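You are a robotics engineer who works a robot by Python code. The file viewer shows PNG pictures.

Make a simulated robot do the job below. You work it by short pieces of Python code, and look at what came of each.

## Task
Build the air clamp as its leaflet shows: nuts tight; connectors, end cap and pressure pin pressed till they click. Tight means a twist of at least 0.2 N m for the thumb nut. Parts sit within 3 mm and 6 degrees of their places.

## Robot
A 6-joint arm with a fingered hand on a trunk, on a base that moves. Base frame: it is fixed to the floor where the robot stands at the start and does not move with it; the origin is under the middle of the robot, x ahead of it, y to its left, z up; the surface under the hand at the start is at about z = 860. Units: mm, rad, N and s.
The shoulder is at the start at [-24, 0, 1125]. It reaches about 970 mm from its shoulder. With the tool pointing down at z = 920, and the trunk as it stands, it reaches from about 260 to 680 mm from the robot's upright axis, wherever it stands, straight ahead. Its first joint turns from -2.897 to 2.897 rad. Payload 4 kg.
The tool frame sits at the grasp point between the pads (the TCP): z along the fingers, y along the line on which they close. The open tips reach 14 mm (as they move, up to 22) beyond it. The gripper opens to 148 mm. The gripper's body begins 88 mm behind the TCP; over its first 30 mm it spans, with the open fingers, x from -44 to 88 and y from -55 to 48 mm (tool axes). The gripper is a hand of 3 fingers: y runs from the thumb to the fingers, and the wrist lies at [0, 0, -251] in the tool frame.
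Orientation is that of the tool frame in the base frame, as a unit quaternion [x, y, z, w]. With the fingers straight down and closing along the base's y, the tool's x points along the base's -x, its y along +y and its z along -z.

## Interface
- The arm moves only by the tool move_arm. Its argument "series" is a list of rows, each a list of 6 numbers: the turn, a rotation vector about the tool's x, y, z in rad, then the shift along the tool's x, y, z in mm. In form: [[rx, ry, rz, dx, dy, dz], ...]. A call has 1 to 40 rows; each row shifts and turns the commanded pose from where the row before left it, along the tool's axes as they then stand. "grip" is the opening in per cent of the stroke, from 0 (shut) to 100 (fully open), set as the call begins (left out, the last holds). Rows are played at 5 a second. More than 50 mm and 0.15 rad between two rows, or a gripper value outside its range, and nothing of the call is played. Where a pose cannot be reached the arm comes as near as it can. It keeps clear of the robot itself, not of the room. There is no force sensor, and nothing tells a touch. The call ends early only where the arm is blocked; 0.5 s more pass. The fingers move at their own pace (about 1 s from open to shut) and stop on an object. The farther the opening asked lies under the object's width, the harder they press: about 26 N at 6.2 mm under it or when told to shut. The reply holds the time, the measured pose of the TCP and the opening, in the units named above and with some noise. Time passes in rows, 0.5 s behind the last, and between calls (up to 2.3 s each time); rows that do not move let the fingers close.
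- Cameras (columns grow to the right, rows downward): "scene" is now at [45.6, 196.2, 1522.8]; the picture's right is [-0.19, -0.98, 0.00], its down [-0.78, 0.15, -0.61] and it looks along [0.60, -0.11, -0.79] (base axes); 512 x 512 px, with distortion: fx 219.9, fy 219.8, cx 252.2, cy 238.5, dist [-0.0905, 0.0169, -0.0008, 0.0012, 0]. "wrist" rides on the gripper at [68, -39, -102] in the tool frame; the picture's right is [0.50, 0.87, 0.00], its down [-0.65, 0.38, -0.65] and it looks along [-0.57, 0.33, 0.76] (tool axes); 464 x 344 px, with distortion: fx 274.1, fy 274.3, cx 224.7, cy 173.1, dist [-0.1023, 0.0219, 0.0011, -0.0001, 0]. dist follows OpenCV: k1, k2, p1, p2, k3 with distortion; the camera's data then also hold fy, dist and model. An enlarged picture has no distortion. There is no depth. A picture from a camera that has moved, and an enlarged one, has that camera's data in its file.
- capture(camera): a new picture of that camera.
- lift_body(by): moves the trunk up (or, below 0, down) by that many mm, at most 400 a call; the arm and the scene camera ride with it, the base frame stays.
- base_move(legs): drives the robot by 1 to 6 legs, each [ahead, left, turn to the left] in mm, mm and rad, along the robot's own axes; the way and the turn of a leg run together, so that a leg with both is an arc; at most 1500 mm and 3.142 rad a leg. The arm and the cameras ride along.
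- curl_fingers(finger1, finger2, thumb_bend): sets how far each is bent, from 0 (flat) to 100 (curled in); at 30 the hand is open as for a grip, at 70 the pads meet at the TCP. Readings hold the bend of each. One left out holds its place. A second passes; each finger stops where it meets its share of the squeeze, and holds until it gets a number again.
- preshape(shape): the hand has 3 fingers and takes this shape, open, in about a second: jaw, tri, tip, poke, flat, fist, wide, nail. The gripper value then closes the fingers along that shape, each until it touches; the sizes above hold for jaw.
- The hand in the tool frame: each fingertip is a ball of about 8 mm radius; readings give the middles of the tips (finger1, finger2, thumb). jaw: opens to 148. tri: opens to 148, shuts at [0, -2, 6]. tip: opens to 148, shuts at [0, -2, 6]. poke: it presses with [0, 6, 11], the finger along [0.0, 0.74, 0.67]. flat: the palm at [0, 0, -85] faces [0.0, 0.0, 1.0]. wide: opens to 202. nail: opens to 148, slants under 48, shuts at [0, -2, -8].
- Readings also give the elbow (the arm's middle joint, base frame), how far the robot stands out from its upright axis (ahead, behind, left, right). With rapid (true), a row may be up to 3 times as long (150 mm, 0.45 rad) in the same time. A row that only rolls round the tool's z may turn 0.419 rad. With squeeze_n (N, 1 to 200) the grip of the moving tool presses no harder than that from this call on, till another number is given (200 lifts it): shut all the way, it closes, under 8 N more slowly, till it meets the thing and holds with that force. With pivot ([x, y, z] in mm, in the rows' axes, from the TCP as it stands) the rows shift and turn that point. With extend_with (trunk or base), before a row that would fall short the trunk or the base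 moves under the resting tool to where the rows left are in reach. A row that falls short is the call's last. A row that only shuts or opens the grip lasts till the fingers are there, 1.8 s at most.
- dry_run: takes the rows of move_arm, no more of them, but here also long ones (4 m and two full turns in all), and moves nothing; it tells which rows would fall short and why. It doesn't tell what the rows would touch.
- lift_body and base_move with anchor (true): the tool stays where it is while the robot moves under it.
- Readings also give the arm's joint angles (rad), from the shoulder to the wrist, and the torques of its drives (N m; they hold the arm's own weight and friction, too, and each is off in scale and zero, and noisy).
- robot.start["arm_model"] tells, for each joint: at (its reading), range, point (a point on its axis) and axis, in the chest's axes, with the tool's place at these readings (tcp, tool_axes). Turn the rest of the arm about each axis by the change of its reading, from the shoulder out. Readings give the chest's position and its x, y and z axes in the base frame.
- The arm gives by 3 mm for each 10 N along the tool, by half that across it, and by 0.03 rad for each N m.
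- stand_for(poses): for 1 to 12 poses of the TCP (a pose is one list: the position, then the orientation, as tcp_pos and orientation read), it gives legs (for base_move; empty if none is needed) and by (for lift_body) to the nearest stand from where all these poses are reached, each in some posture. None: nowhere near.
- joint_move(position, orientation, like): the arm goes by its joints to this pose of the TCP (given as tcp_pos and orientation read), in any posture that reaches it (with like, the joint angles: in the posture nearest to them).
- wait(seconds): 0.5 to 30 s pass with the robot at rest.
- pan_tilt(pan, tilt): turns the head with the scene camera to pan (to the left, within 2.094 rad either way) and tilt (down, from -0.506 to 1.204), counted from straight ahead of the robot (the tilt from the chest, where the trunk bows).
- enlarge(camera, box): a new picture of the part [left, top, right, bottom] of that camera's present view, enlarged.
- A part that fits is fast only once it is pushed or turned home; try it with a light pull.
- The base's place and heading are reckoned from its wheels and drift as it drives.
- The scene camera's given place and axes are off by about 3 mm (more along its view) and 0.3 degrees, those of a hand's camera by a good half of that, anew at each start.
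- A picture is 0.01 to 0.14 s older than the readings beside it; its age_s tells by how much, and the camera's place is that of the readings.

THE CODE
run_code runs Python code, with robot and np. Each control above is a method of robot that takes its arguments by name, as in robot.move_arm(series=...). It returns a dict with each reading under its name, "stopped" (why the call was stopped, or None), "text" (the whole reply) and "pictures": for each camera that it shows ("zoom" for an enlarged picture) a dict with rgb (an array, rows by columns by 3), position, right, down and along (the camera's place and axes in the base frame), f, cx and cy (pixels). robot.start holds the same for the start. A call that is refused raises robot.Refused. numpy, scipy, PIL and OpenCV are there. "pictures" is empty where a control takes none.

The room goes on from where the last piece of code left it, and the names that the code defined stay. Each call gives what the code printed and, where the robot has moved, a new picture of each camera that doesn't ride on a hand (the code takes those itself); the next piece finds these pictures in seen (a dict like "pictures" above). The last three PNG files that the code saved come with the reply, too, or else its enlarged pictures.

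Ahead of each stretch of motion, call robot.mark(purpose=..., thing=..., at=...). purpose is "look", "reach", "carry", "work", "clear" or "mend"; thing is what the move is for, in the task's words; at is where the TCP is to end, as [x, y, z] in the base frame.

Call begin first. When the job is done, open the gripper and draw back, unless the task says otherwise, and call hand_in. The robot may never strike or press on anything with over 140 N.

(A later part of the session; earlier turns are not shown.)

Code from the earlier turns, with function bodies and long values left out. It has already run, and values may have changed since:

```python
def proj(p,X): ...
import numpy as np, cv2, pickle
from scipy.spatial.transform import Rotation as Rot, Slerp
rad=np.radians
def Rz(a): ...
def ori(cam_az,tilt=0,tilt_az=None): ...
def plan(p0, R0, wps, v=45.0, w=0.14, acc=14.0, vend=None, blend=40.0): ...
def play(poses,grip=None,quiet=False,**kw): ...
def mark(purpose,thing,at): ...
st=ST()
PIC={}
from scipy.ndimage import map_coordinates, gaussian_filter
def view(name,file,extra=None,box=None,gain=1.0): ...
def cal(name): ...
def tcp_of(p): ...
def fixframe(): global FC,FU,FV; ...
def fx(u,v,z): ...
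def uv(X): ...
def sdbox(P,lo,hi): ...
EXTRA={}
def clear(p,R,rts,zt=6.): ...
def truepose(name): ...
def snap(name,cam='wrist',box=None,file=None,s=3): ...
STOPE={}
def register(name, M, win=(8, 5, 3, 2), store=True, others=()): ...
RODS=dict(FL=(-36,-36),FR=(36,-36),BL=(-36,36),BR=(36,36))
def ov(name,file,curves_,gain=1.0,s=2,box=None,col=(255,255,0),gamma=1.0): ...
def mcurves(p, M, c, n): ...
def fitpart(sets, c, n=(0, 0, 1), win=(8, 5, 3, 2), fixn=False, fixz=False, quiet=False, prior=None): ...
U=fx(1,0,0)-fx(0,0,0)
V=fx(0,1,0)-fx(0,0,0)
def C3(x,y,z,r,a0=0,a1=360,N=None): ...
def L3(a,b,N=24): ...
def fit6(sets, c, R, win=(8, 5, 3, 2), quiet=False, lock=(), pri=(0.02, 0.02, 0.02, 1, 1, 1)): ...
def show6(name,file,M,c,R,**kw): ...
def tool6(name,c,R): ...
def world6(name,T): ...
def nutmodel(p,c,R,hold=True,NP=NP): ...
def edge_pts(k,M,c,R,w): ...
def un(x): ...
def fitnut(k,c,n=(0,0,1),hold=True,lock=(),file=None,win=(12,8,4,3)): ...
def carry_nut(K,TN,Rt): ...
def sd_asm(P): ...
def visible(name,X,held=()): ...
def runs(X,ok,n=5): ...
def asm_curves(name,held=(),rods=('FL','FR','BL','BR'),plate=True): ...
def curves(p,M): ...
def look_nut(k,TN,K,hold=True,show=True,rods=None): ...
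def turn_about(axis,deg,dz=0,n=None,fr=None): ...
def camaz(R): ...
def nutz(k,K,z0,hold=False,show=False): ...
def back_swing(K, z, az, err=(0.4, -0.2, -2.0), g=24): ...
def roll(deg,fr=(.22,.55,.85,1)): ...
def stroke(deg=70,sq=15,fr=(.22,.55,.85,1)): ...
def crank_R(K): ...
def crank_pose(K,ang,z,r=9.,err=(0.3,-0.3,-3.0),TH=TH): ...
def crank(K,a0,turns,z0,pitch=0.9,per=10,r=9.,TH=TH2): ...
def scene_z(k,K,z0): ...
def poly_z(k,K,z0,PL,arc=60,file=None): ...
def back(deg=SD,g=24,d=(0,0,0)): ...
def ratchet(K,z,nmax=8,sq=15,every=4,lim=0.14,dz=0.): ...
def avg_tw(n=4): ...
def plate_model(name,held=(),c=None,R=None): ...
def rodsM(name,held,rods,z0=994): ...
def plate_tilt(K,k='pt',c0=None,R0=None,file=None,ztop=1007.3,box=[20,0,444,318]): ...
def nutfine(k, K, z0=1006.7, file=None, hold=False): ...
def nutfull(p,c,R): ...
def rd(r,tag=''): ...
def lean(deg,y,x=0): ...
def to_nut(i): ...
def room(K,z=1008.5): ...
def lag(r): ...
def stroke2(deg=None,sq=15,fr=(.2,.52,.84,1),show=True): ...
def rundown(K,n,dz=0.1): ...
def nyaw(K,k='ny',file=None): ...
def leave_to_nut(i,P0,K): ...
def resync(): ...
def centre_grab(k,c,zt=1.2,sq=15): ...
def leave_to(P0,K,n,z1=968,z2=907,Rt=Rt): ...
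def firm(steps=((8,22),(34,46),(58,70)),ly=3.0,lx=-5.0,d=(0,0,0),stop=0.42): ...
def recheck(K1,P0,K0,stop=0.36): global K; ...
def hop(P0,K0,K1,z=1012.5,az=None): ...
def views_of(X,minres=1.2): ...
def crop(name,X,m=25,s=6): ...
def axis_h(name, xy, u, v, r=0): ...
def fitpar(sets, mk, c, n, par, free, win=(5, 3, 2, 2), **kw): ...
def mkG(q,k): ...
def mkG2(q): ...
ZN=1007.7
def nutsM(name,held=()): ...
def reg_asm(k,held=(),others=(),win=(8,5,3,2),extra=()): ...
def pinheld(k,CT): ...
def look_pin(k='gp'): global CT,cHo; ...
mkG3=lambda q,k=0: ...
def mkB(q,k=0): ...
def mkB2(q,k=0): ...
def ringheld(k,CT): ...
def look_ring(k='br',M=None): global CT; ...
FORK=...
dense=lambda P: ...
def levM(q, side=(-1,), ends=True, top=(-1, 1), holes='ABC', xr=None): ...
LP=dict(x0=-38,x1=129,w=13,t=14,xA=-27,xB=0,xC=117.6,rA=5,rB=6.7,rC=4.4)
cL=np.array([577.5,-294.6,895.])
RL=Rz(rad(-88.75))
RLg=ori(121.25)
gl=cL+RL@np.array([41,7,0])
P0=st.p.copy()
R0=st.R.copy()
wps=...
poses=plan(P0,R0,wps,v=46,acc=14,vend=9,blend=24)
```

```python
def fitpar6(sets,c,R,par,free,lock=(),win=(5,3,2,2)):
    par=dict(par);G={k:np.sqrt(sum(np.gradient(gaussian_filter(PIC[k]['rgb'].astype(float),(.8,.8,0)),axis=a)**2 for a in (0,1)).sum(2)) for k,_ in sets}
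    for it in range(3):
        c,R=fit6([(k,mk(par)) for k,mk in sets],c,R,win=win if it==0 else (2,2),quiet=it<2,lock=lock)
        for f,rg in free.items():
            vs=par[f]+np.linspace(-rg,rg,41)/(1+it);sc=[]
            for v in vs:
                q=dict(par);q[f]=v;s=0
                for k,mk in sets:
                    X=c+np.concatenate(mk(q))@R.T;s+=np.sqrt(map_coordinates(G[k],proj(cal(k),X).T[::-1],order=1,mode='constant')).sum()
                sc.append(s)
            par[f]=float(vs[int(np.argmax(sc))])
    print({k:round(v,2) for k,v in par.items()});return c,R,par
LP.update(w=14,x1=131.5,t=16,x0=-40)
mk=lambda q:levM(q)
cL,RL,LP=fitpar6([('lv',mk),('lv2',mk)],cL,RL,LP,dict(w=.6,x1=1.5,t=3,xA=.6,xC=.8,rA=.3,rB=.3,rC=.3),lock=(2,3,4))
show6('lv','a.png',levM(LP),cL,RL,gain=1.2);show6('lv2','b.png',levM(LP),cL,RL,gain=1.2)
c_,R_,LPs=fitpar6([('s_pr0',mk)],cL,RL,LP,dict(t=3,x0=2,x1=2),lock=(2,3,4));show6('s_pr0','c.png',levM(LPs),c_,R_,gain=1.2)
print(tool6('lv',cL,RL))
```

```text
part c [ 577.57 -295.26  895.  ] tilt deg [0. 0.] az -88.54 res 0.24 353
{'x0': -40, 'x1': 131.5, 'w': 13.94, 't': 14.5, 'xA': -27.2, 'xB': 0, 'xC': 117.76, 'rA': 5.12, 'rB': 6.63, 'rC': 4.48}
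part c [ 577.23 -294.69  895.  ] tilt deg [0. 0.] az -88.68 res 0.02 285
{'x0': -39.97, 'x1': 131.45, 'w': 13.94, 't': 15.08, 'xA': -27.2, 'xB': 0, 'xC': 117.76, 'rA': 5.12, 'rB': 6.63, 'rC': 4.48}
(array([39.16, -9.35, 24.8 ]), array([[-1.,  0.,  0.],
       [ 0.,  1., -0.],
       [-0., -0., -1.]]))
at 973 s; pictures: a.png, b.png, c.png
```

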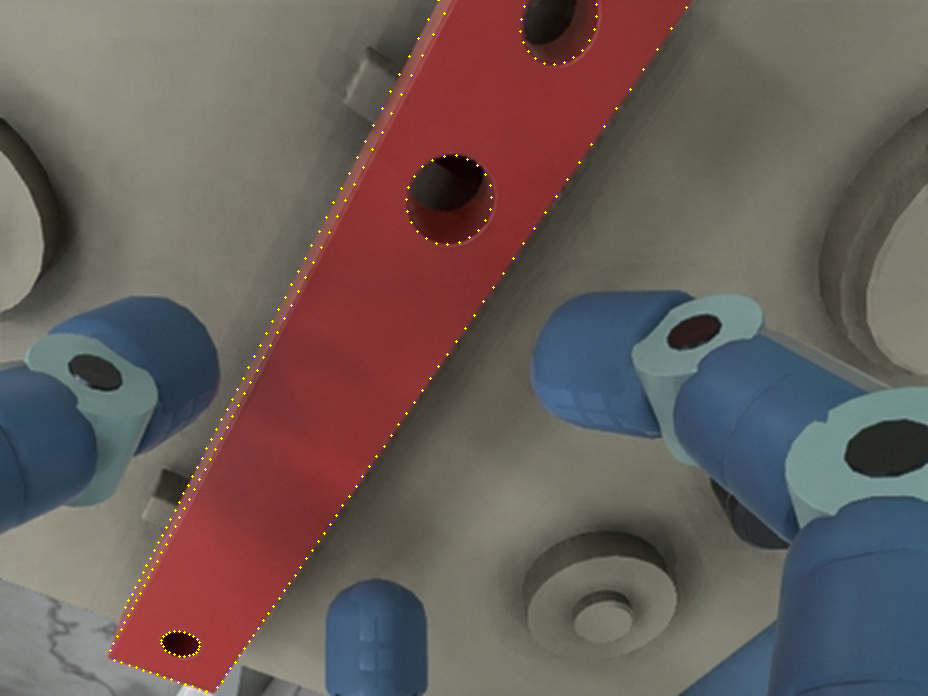

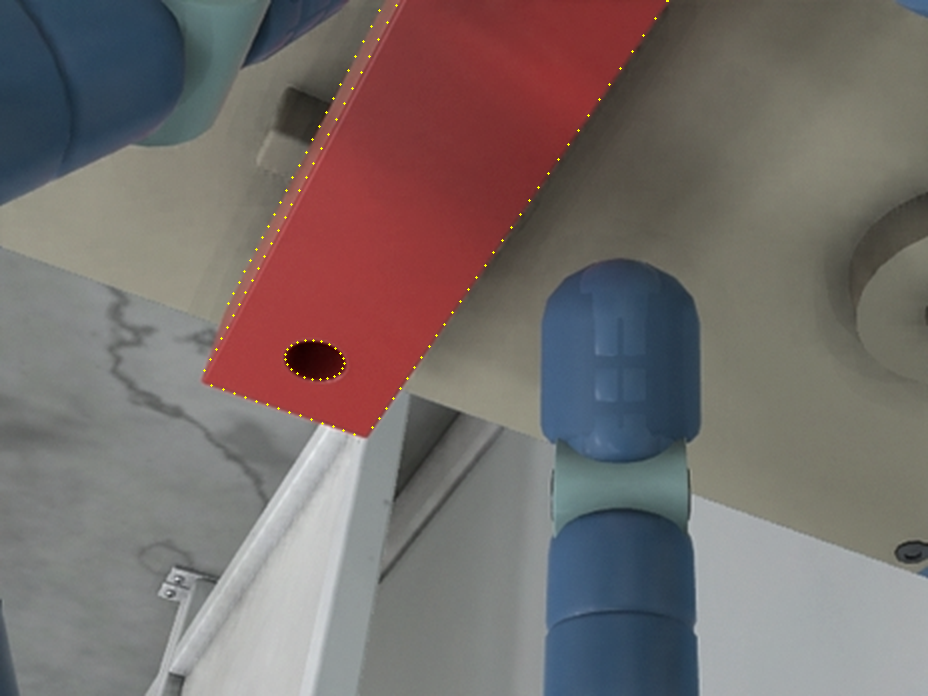

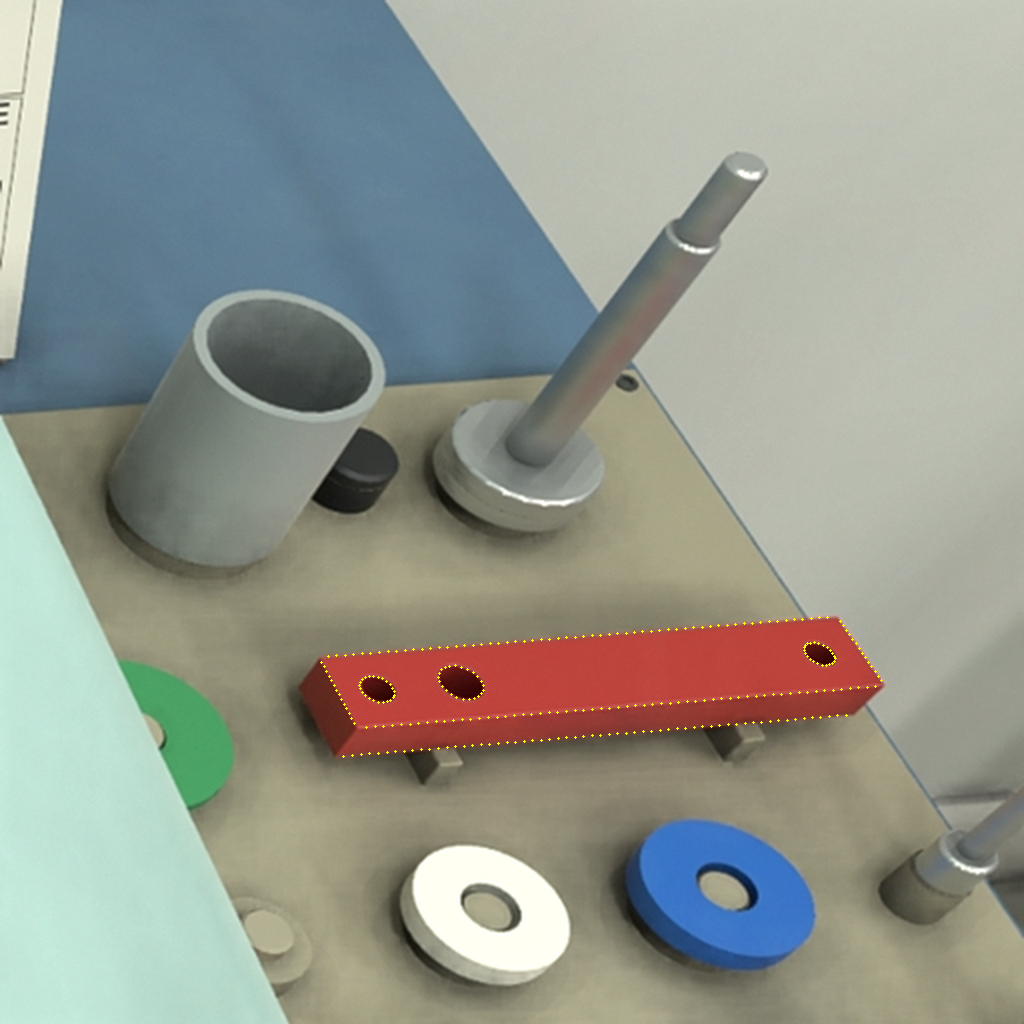

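```python
LP['t']=15.3
T=tool6('lv',cL,RL);pt,Rr=truepose('lv');d=Rr@(T[0]-[41,-7.8,-0.5]);P0=st.p.copy();RLg=ori(121.4)
play(plan(P0,st.R,[(P0+d*[1,1,.35],RLg),(P0+d,RLg)],v=11,acc=6,blend=4),grip=43)
def levH(q):   # edges that stay in view with the fingers on the lever
    w=q['w']
    return [L3((-25,-w,0),(22,-w,0),30),L3((-25,w,0),(5,w,0),20),L3((66,-w,0),(128,-w,0),30),L3((100,w,0),(128,w,0),14),L3((30,w,0),(50,w,0),12),L3((q['x1'],-w+2,0),(q['x1'],w-2,0),14),C3(0,0,0,q['rB'],N=30),C3(q['xC'],0,0,q['rC'],N=20)]
def look_lev(c,R,k='lv',lock=(),file='a.png',win=(8,5,3,2)):
    snap(k,box=[130,0,370,180],s=2);snap(k+'2',box=[90,130,290,280],s=2)
    c,R=fit6([(k,levH(LP)),(k+'2',levH(LP))],c,R,win=win,lock=lock)
    show6(k,'a.png',levH(LP),c,R,gain=1.3);show6(k+'2','b.png',levH(LP),c,R,gain=1.3)
    T=tool6(k,c,R);print('in tool',T[0],np.degrees(Rot.from_matrix(T[1]@np.diag([-1,1,-1.])).as_rotvec()));return c,R,T
c,R,T=look_lev(cL,RL)
```

```text
t 974.4 tcp [ 586.7 -336.1  893.5] err [ 0.23  1.56 -0.11] rot err deg [ 0.08 -0.24  0.06] w 63.0 stopped None
  tips [[34.4, 20.2, 5.3], [-34.1, 19.9, 6.0], [0.2, -40.1, 6.1]] q [1.035, 0.764, 0.0, 1.477, 0.157, 0.834, -0.82] tau [1.31, -29.35, -0.5, -5.05, -0.08, 0.07, -0.1]
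part c [ 578.53 -295.1   893.06] tilt deg [0.24 0.73] az -88.90 res 0.22 159
in tool [41.37 -7.19  1.14] [ 0.55 -0.75  0.29]
at 974 s; pictures: scene, a.png, b.png
```

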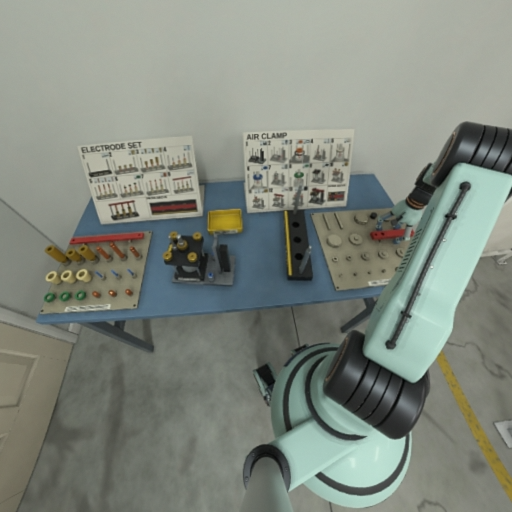

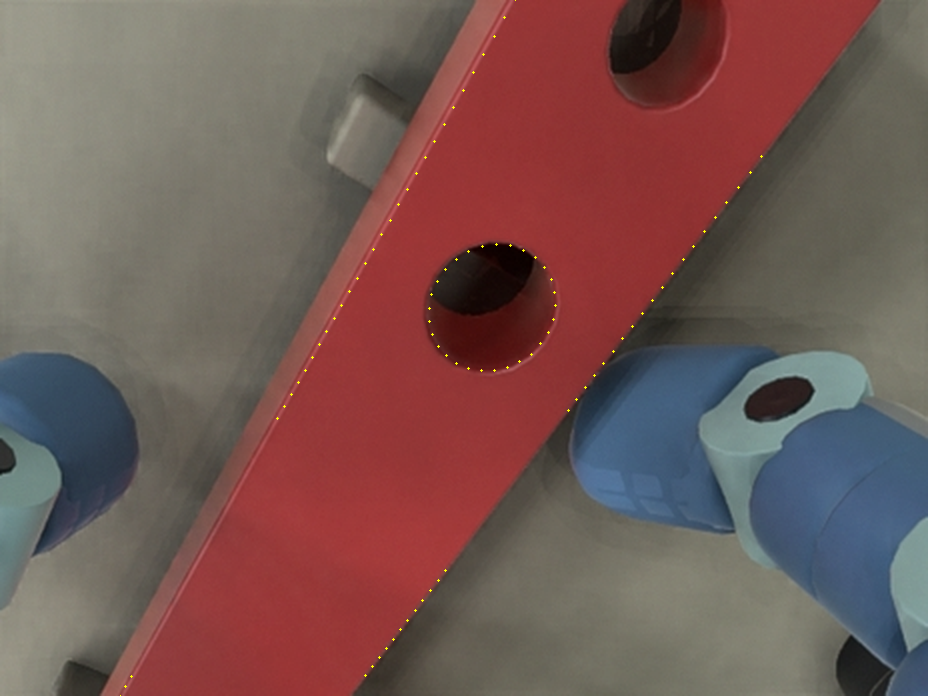

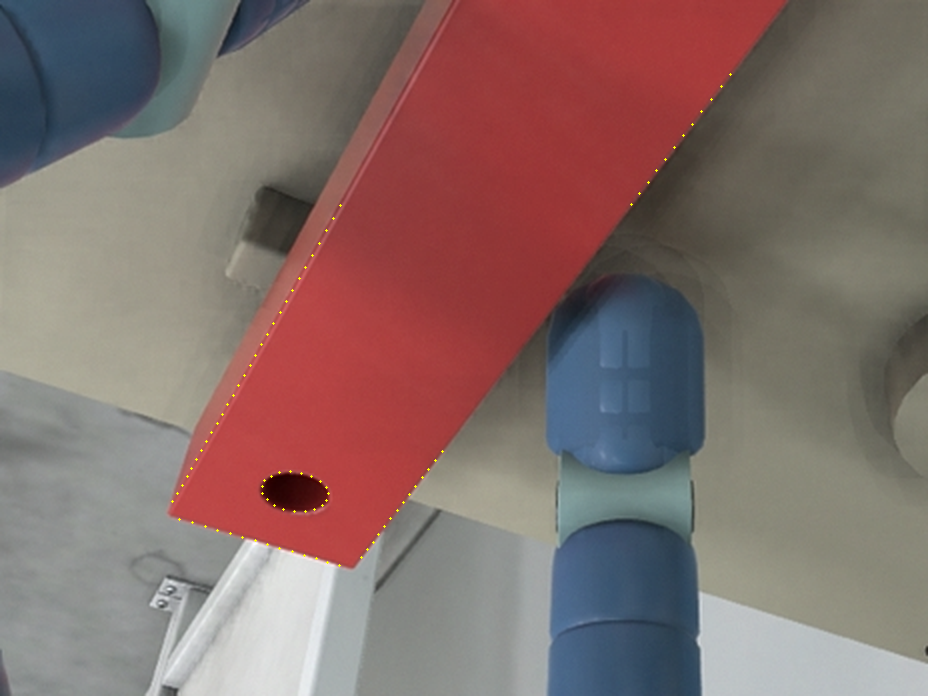

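```python
def levH(q):
    w=q['w'];wn=q.get('wn',w);t=q['t']
    return [L3((-20,-wn,0),(22,-wn,0),30),L3((-15,-w,-t),(20,-w,-t),24),L3((-25,w,0),(0,w,0),20),L3((70,-wn,0),(128,-wn,0),30),L3((105,-w,-t),(128,-w,-t),12),L3((100,w,0),(128,w,0),14),L3((38,w,0),(50,w,0),10),L3((q['x1'],-w+2,0),(q['x1'],w-2,0),14),C3(0,0,0,q['rB'],N=30),C3(q['xC'],0,0,q['rC'],N=20),C3(q['xA'],0,0,q['rA'],-40,110,N=12)]
LP['wn']=13.5
cL2,RL2,LP=fitpar6([('lv',levH),('lv2',levH)],np.r_[c[:2],895],Rz(rad(-88.7)),LP,dict(wn=.6,t=2,rB=.3,x1=.6),lock=(2,3,4))
print(tool6('lv',cL2,RL2)[0])
r=play([(st.p,st.R)]*4,grip=0,squeeze_n=16)
c,R,T=look_lev(cL2,RL2,lock=(2,3,4))
c,R,T=look_lev(c,R,win=(3,2))
```

```text
part c [ 577.64 -294.73  895.  ] tilt deg [0. 0.] az -88.53 res 0.06 227
{'x0': -40, 'x1': 131.38, 'w': 13.94, 't': 15.02, 'xA': -27.2, 'xB': 0, 'xC': 117.76, 'rA': 5.12, 'rB': 6.68, 'rC': 4.48, 'wn': 13.31}
[41.77 -8.06 -0.81]
t 976.5 tcp [ 586.7 -336.   893.2] err [ 0.23  1.66 -0.41] rot err deg [ 0.   -0.16  0.06] w 32.9 stopped None
  tips [[7.7, 10.2, 1.8], [-8.9, 10.1, 0.2], [-0.1, -28.4, 6.1]] q [1.035, 0.764, 0.0, 1.477, 0.157, 0.834, -0.819] tau [1.6, -29.37, -0.41, -4.9, -0.04, 0.1, -0.16]
part c [ 576.42 -295.51  895.  ] tilt deg [0. 0.] az -88.62 res 0.32 134
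in tool [40.97 -9.28 -1.08] [ 0.25  0.01 -0.01]
part c [ 575.8  -295.38  895.64] tilt deg [-3.73 -0.01] az -88.66 res 0.11 211
in tool [41.12 -9.9  -1.73] [-3.48 -0.07  0.03]
at 976 s; pictures: scene, a.png, b.png
```

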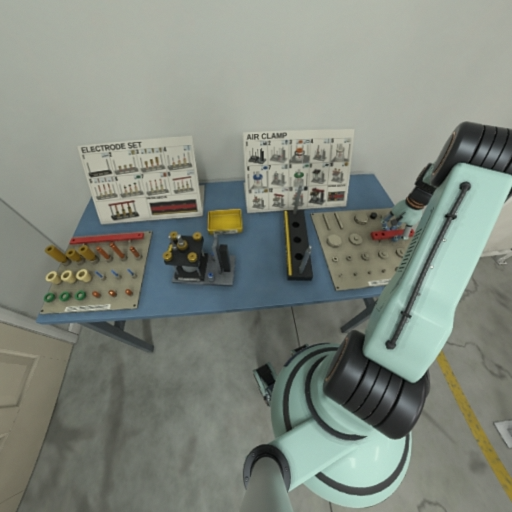

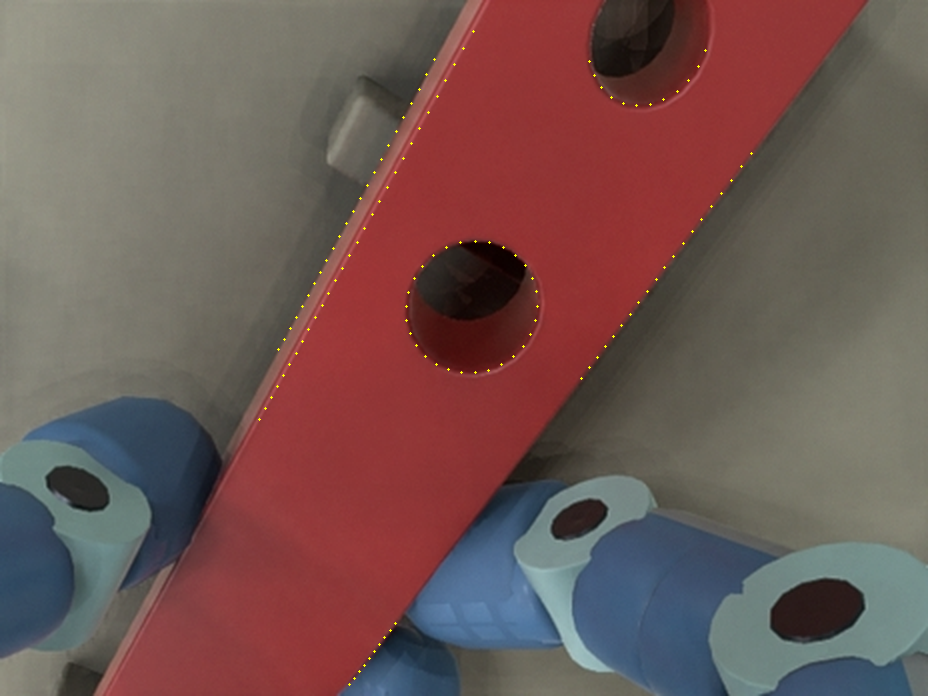

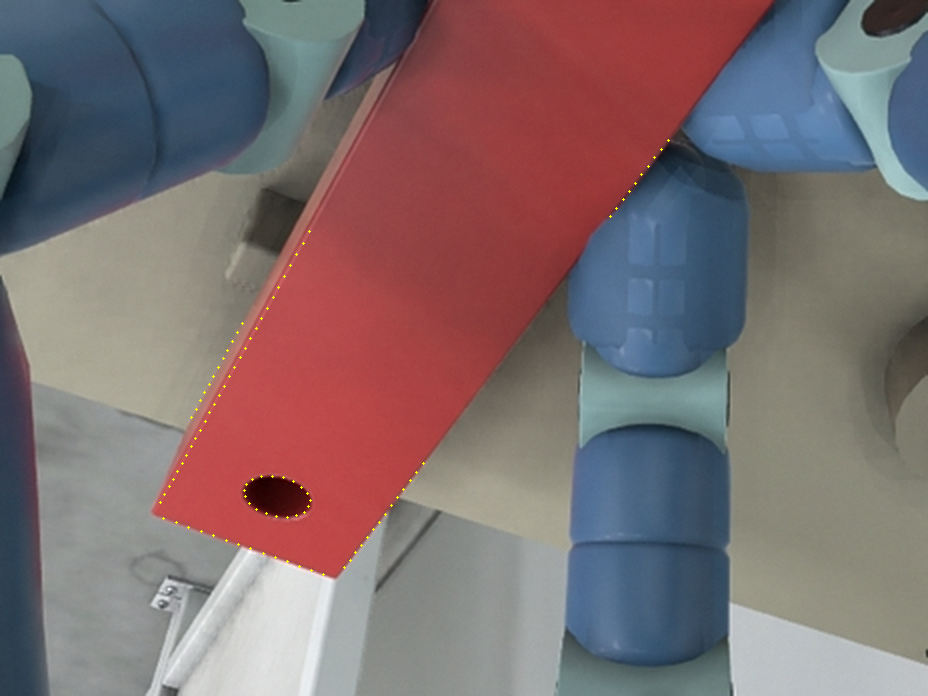

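```python
mark('mend','lever',st.p+[0,0,-4.5])
P0=st.p.copy();R0=st.R.copy();d=R0@np.array([-2.0,-0.8,4.5])
play([(P0,R0),(P0,R0),(P0+d*.6,R0),(P0+d,R0)],grip=35,quiet=True)
r=play([(st.p,st.R)]*4,grip=0,squeeze_n=14)
c,R,T=look_lev(np.r_[c[:2],895],Rz(rad(-88.6)),lock=(2,3,4))
c,R,T=look_lev(c,R,win=(4,3,2))
```

```text
t 980.3 tcp [ 587.2 -335.9  888.1] err [ 1.48  3.78 -1.01] rot err deg [ 0.   -0.16  0.06] w 33.7 stopped None
  tips [[6.7, 9.0, 2.5], [-7.7, 8.7, 0.1], [-0.4, -30.1, 5.3]] q [1.035, 0.773, 0.0, 1.477, 0.159, 0.826, -0.822] tau [1.42, -29.5, -0.08, -4.7, -0.25, 0.26, -0.04]
part c [ 574.7  -294.97  895.  ] tilt deg [0. 0.] az -88.55 res 0.40 144
in tool [ 41.49 -10.99  -6.22] [ 0.26  0.04 -0.07]
part c [ 574.14 -294.81  895.6 ] tilt deg [-3.11 -0.05] az -88.60 res 0.04 198
in tool [ 41.67 -11.55  -6.83] [-2.85  0.01 -0.02]
at 980 s; pictures: scene, a.png, b.png
```

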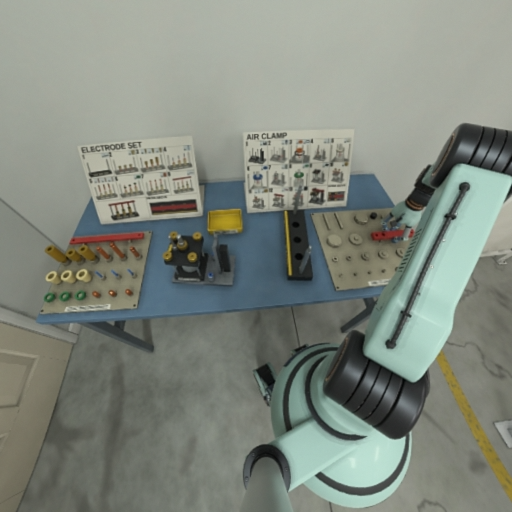

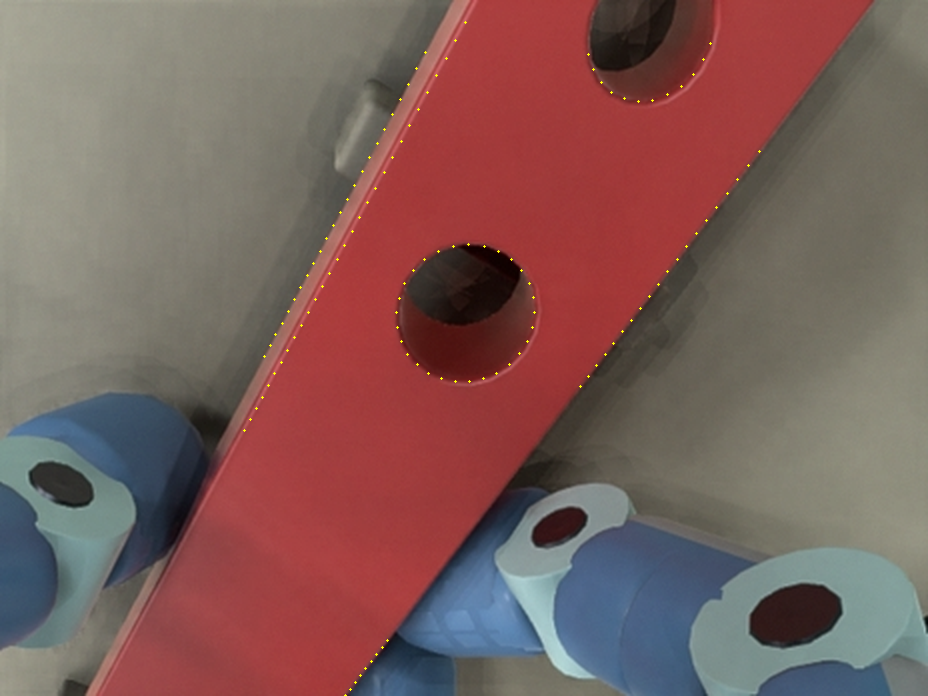

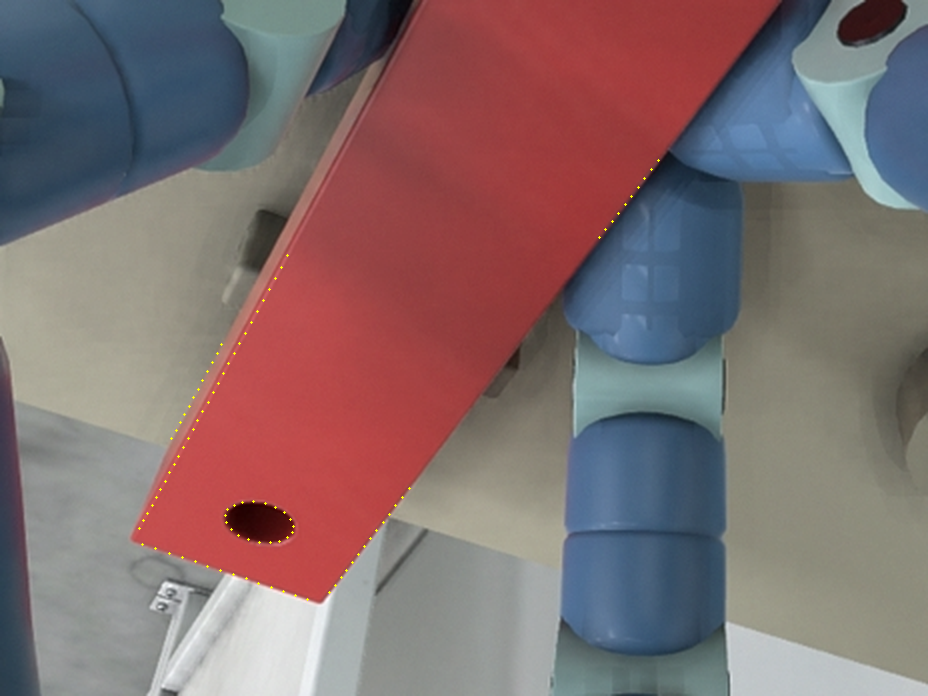

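```python
resync();mark('carry','lever',fx(41,11,1033))
P0=st.p.copy();R0=st.R.copy()
r=play([(P0+[0,0,z],R0) for z in (3,9,18,26,30)])
c,R=world6('lv',T);c,R,T=look_lev(c+[0,0,30],R,win=(12,8,5,3,2))
```

```text
resync [ 1.48  3.78 -1.01] [ 0.   -0.16  0.06]
t 981.7 tcp [ 585.5 -337.3  920. ] err [-1.7 -1.4  1.9] rot err deg [ 0.08 -0.08  0.  ] w 33.6 stopped None
  tips [[5.9, 9.3, 1.6], [-7.7, 8.7, 0.1], [0.5, -30.1, 6.8]] q [1.044, 0.723, 0.0, 1.473, 0.154, 0.88, -0.819] tau [1.54, -30.3, -0.46, -5.88, -0.15, 0.29, -0.12]
part c [ 571.74 -295.71  928.51] tilt deg [-10.49  -2.26] az -89.12 res 0.16 197
in tool [ 41.29 -12.53  -8.39] [-10.29   1.99   0.68]
at 982 s; pictures: scene, a.png, b.png
```

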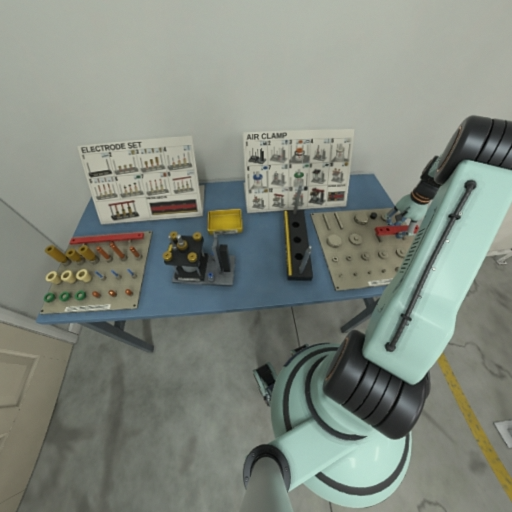

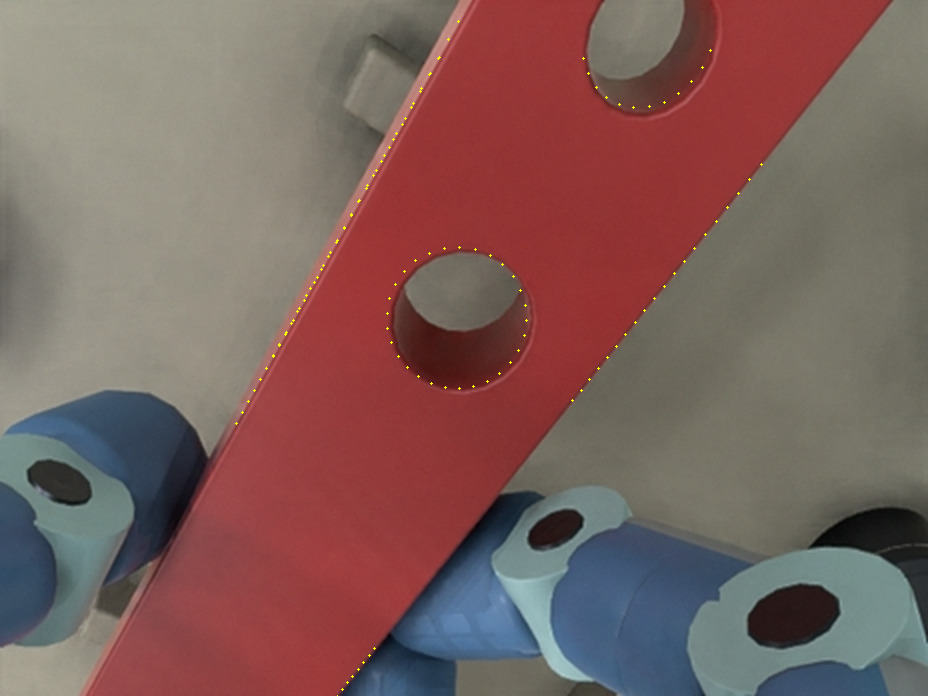

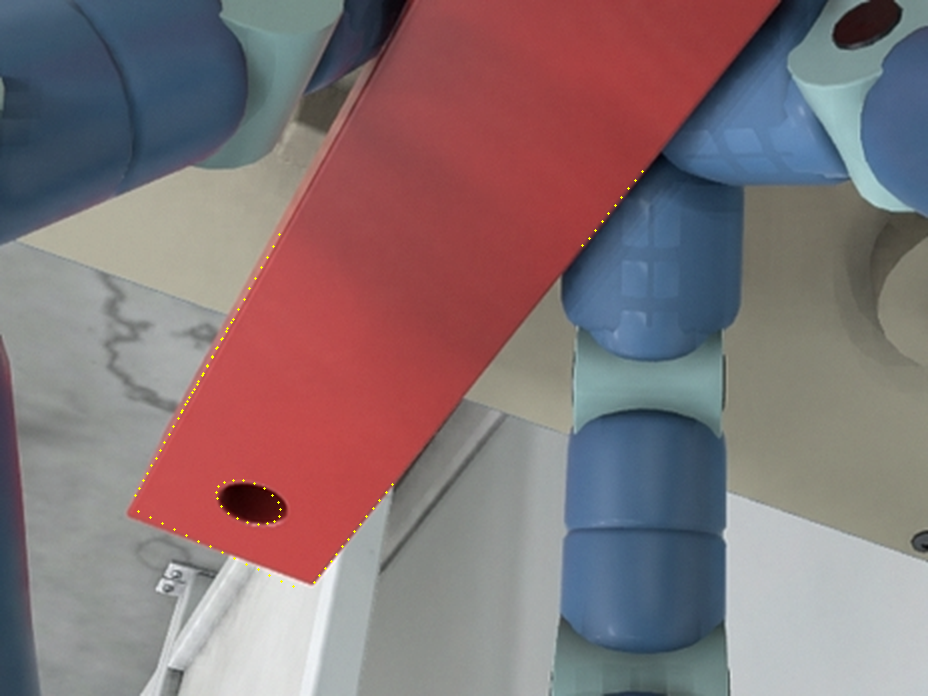

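```python
def levH2(q,p,c,R):
    w=q['w'];t=q['t'];o=R.T@(np.array(p['position'])-c);M=[L3((-15,-w,-t),(18,-w,-t),24),L3((-25,w,0),(8,w,0),24),L3((100,-w,-t),(128,-w,-t),12),L3((98,w,0),(128,w,0),14),L3((50,w,0),(64,w,0),10),L3((q['x1'],-w+2,0),(q['x1'],w-2,0),14),C3(0,0,0,q['rB'],N=36),C3(q['xC'],0,0,q['rC'],N=20),C3(q['xA'],0,0,q['rA'],-70,130,N=16)]
    for h in 'AB':
        a=np.degrees(np.arctan2(-o[1],q['x'+h]-o[0]));M.append(C3(q['x'+h],0,-t,q['r'+h],a-50,a+50,N=14))
    return M
def fit_lev(k,c,R,win=(8,5,3,2),lock=(),show=True,mk=levH2):
    M=mk(LP,cal(k),c,R);c,R=fit6([(k,M),(k+'2',M)],c,R,win=win,lock=lock,quiet=True);M=mk(LP,cal(k),c,R);c,R=fit6([(k,M),(k+'2',M)],c,R,win=(2,2),lock=lock)
    if show:show6(k,'a.png',M,c,R,gain=1.3);show6(k+'2','b.png',M,c,R,gain=1.3)
    T=tool6(k,c,R);print('in tool',T[0],np.degrees(Rot.from_matrix(T[1]@np.diag([-1,1,-1.])).as_rotvec()));return c,R,T
R_=R@Rot.from_rotvec([rad(-4),0,0]).as_matrix()
print(np.degrees(R_[:2,2]))
c,R,T=fit_lev('lv',c+[0.6,0,0],R_)
```

```text
[-6.54 -2.22]
part c [ 572.54 -295.91  927.8 ] tilt deg [-4.28 -1.95] az -89.18 res 0.21 203
in tool [ 41.08 -11.74  -7.68] [-4.02  1.79  0.61]
at 982 s; pictures: a.png, b.png
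```

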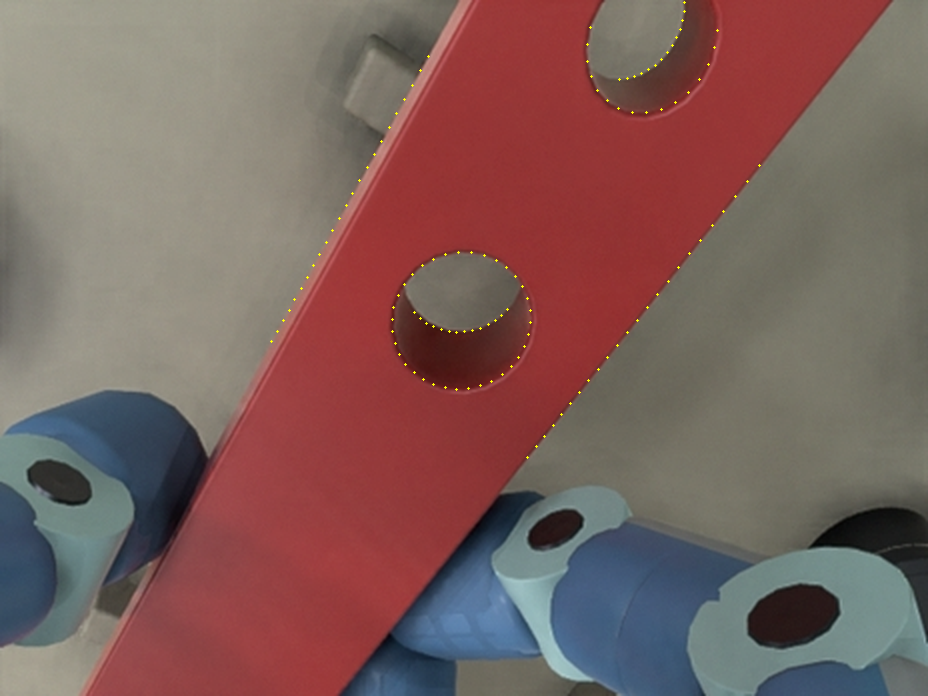

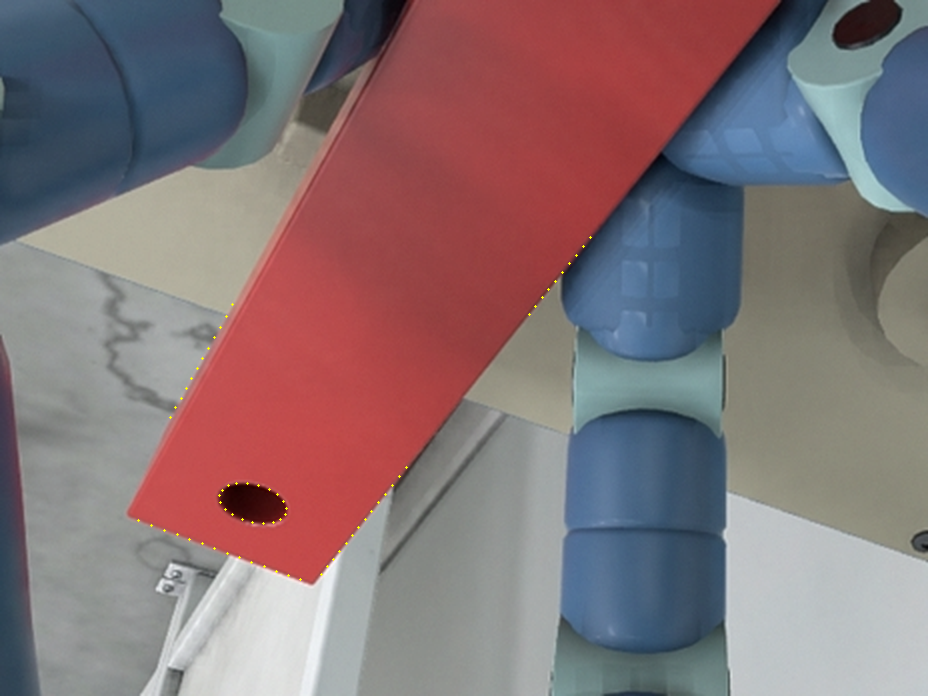

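```python
r=robot.wait(seconds=2);print(r['fingertips'],r['width'])
def look_lev(c,R,k='lv',lock=(),win=(8,5,3,2),mk=levH2):
    snap(k,box=[130,0,370,180],s=2);snap(k+'2',box=[90,130,290,280],s=2);return fit_lev(k,c,R,win,lock,mk=mk)
c,R,T=look_lev(c,R)
```

```text
[[5.6, 7.8, 0.9], [-8.1, 8.4, 0.6], [0.5, -30.1, 6.8]] 34.2
part c [ 572.56 -296.07  927.93] tilt deg [-5.23 -1.96] az -89.83 res 0.24 201
in tool [ 40.91 -11.76  -7.85] [-4.96  1.8   1.29]
at 984 s; pictures: scene, a.png, b.png
```

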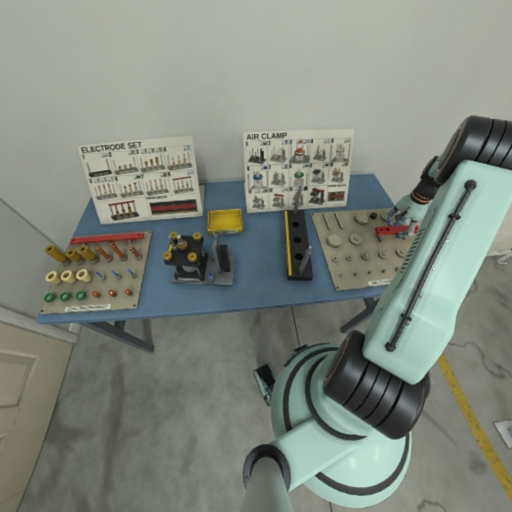

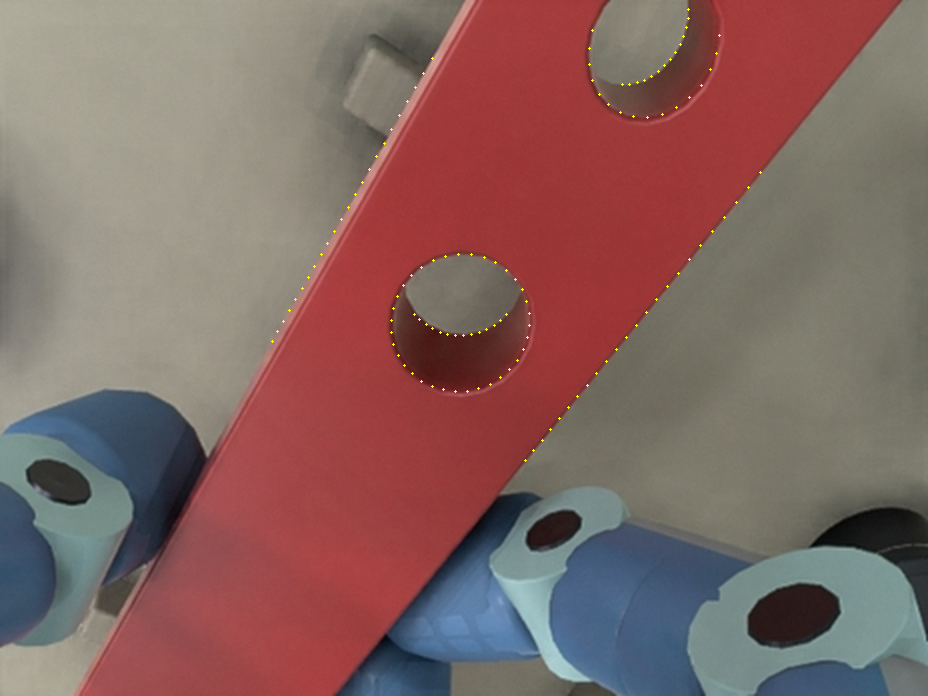

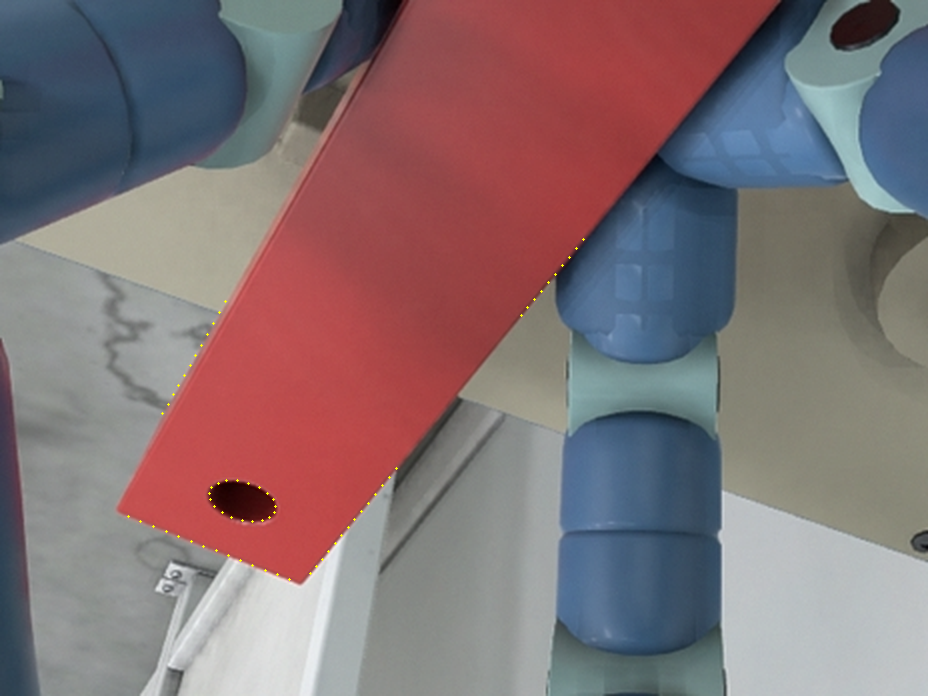

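```python
RF=Rz(np.arctan2(U[1],U[0]))
Tp=(T[0],Rot.from_rotvec(rad(np.array([-1.5,0,0.4]))).as_matrix()@T[1])
Rh=RF@Tp[1].T;ph=fx(0,-0.5,1084)-Rh@Tp[0]
print(uv(ph),camaz(Rh),np.degrees(Rh[:2,2]))
P0=st.p.copy();R0=st.R.copy();sl=Slerp([0,1],Rot.from_matrix([R0,Rh]))
wps=[(P0+[0,0,55],R0),(np.r_[580,-150,1050],sl(.4).as_matrix()),(np.r_[570,100,1104],sl(.9).as_matrix()),(np.r_[ph[:2],1106],Rh),(ph,Rh)]
poses=plan(P0,R0,wps,v=38,acc=10,vend=5,blend=24)
def levclear(p,R,T):
    X=np.array([[x,y,z] for x in np.linspace(-40,131.5,30) for y in (-14,0,14) for z in (0,-15)]);W=p+(T[0]+X@T[1].T)@R.T
    P=np.c_[(W-FC*[1,1,0])@U,(W-FC*[1,1,0])@V,W[:,2]];return min([sd_asm(P).min(),sdbox(P,(94,-21,870),(102,21,1035)).min()]+[f(P).min() for f in EXTRA.values()])
print(len(poses),[round(levclear(p_,R_,Tp)) for p_,R_ in poses],min(clear(p_,R_,[14,14,30])[0][1][0] for p_,R_ in poses))
play(poses);resync()
snap('lvf',box=[60,0,400,255],s=2);view('lvf','c.png',gain=1.4)
pt,Rr=tcp_of(PIC['lvf']);c,R=pt+Rr@Tp[0],Rr@Tp[1]
c,R,T=look_lev(c,R,win=(12,8,5,3,2))
```

```text
[  40.81   11.56 1076.09] 114.7084832015692 [-6.6  -1.11]
26 [286, 286, 279, 250, 220, 191, 165, 142, 125, 111, 104, 103, 102, 102, 100, 93, 76, 65, 63, 52, 46, 46, 42, 31, 21, 16] 24.1
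t 989.2 tcp [ 505.3  352.6 1077.4] err [-1.74 -2.49  1.31] rot err deg [ 0.2  -0.01  0.07] w 33.2 stopped None
  tips [[5.9, 7.8, 0.8], [-9.0, 6.9, 1.2], [0.0, -31.2, 6.3]] q [-0.36, 0.304, 0.0, 1.613, 0.016, 1.197, 0.782] tau [-0.21, -24.27, -0.77, -5.66, 0.14, 0.27, -0.16]
resync [-1.74 -2.49  1.31] [ 0.2  -0.01  0.07]
part c [ 497.35  395.24 1087.31] tilt deg [ 0.66 -2.13] az -95.62 res 0.23 195
in tool [ 40.84 -13.15  -8.84] [-5.54  3.55  0.34]
at 989 s; pictures: scene, c.png, a.png, b.png
```

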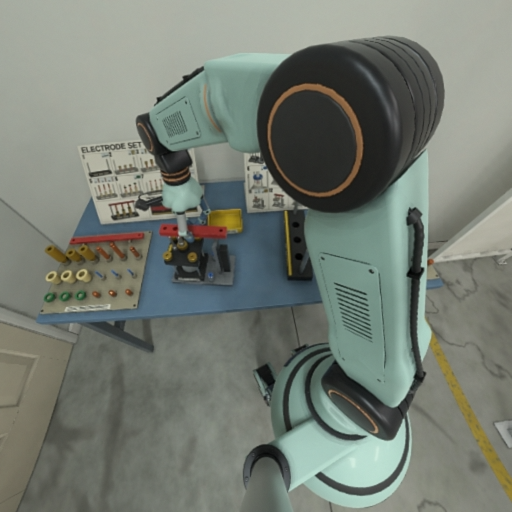

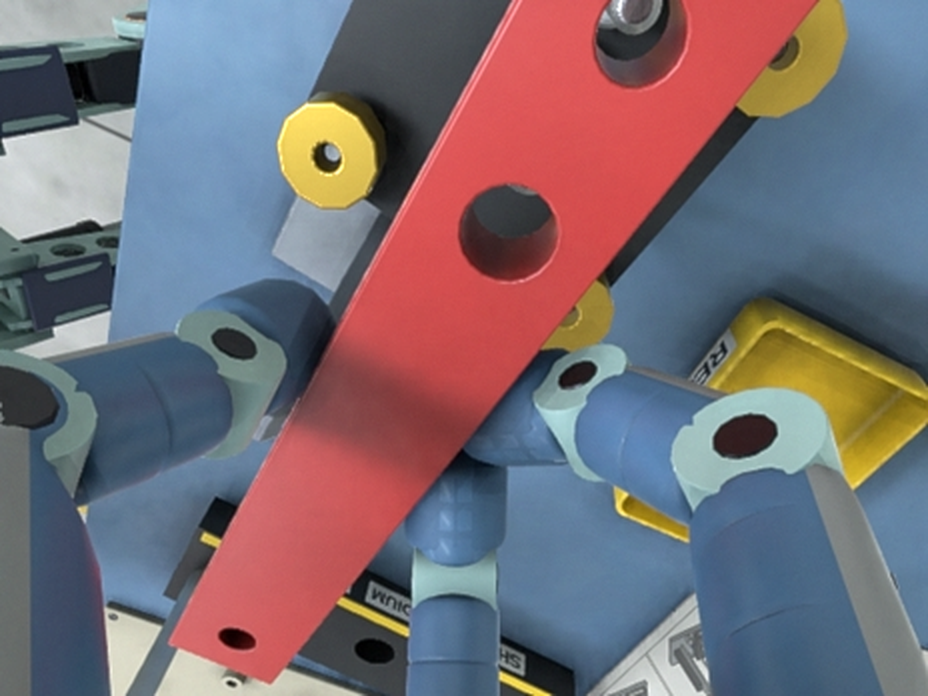

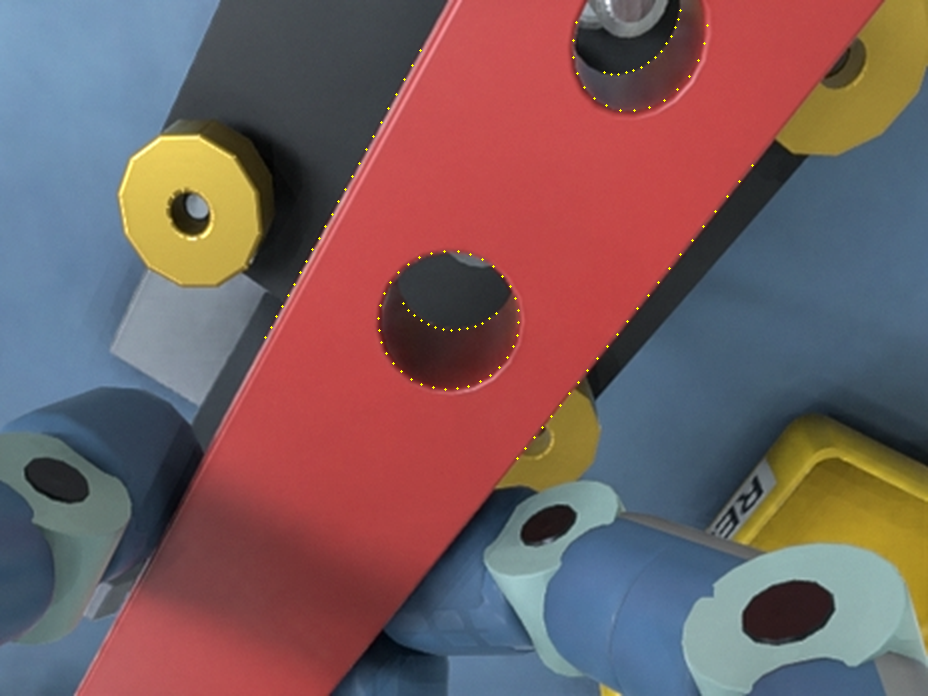

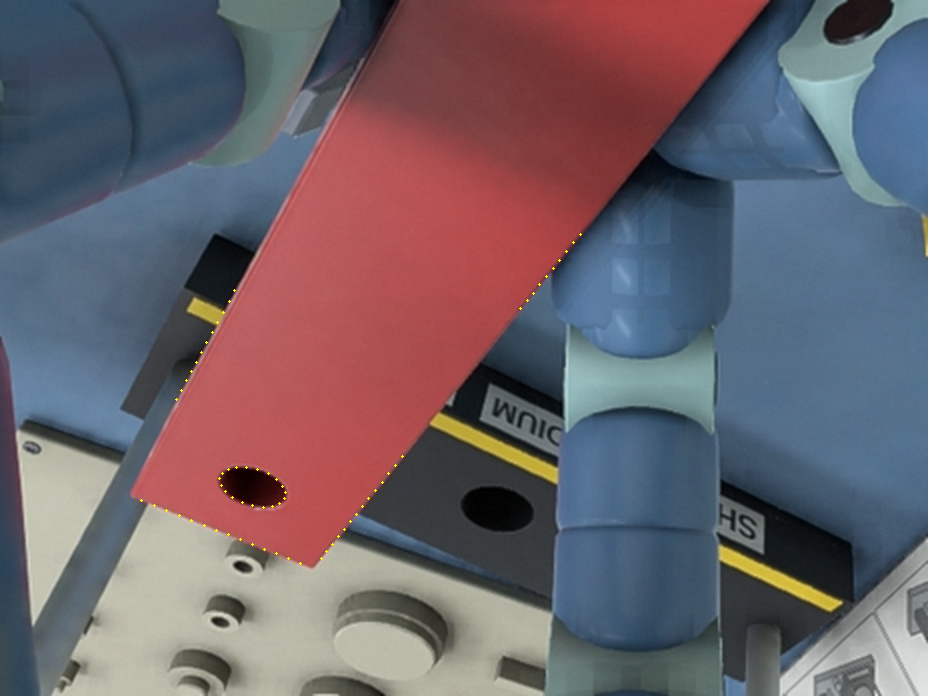

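```python
def scene_reg(k):
    p=cal(k);M=[]
    for q in RODS:
        cc=fx(*RODS[q],ZN);o=np.array(p['position'])-cc;a0=np.degrees(np.arctan2(o[1],o[0]))
        M.append(cc+C3(0,0,0,12.3,a0+100,a0+(230 if q=='BL' else 260),N=30));M.append(cc+C3(0,0,0,3.42,a0-70,a0+70,N=10))
    STOPE.pop(('scene',PIC[k]['stop']),None);PIC[k]['marks']=[];register(k,M,win=(8,5,3,2))
scene_reg('pts')
RT=[('s',6,-22,-2),('c',-1.2,6,[(100,260)])];GT=[('s',3.95,-40,-3),('c',-1.6,3.95,[(100,260)])]
tR,nR_=fitpart([('pts',RT)],fx(0,-.8,1052.8),fixz=True,fixn=True,win=(6,4,2));tG,nG_=fitpart([('pts',GT)],fx(-27,.4,1047.3),fixz=True,fixn=True,win=(6,4,2))
print('scene rod',uv(tR),'pin',uv(tG))
ov('pts','c.png',[x[0] for x in mcurves(cal('pts'),RT,tR,nR_)+mcurves(cal('pts'),GT,tG,nG_)],gain=1.5)
tR2,_=fitpart([('brf',RT)],tR,fixz=True,fixn=True,win=(6,4,2));tG2,_=fitpart([('brf',[('s',3.95,-25,-3),GT[1]])],tG,fixz=True,fixn=True,win=(6,4,2));print('wrist rod',uv(tR2),'pin',uv(tG2))
def levheld(k,T):
    c,R=world6(k,T);return c,R,[(c+R@np.array([x,y,-7.5]),9.5) for x in np.arange(-36,130,5) for y in (-7,0,7)]
c,R,held=levheld('lv',T);reg_asm('lvf',held,('lv',));view('lvf','a.png',gain=1.3)
c,R=world6('lv',T);print('B bottom',uv(c-15*R[:,2]),'A',uv(c+R@[-27.2,0,-15]),'fork',uv(c+R@[98,0,-15]))
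```

```text
reg [ 0.41  0.74  0.04 -0.18  0.14  0.09] res 0.25 163
part c [ 498.75  396.23 1052.8 ] tilt deg [0. 0.] res 0.22 93
part c [ 504.07  423.45 1047.3 ] tilt deg [0. 0.] res 0.18 93
scene rod [   0.96   -1.59 1052.8 ] pin [ -26.71    0.44 1047.3 ]
part c [ 499.09  396.54 1052.8 ] tilt deg [0. 0.] res 0.06 93
part c [ 504.82  424.17 1047.3 ] tilt deg [0. 0.] res 0.21 88
wrist rod [   0.6    -1.29 1052.8 ] pin [ -27.51    1.1  1047.3 ]
reg [ 0.07  0.25  0.18 -0.03  0.04 -0.13] res 0.24 137
B bottom [   1.8    -2.88 1072.32] A [ -25.37   -3.47 1073.3 ] fork [  99.72   -0.74 1068.82]
at 989 s; pictures: c.png, a.png
```

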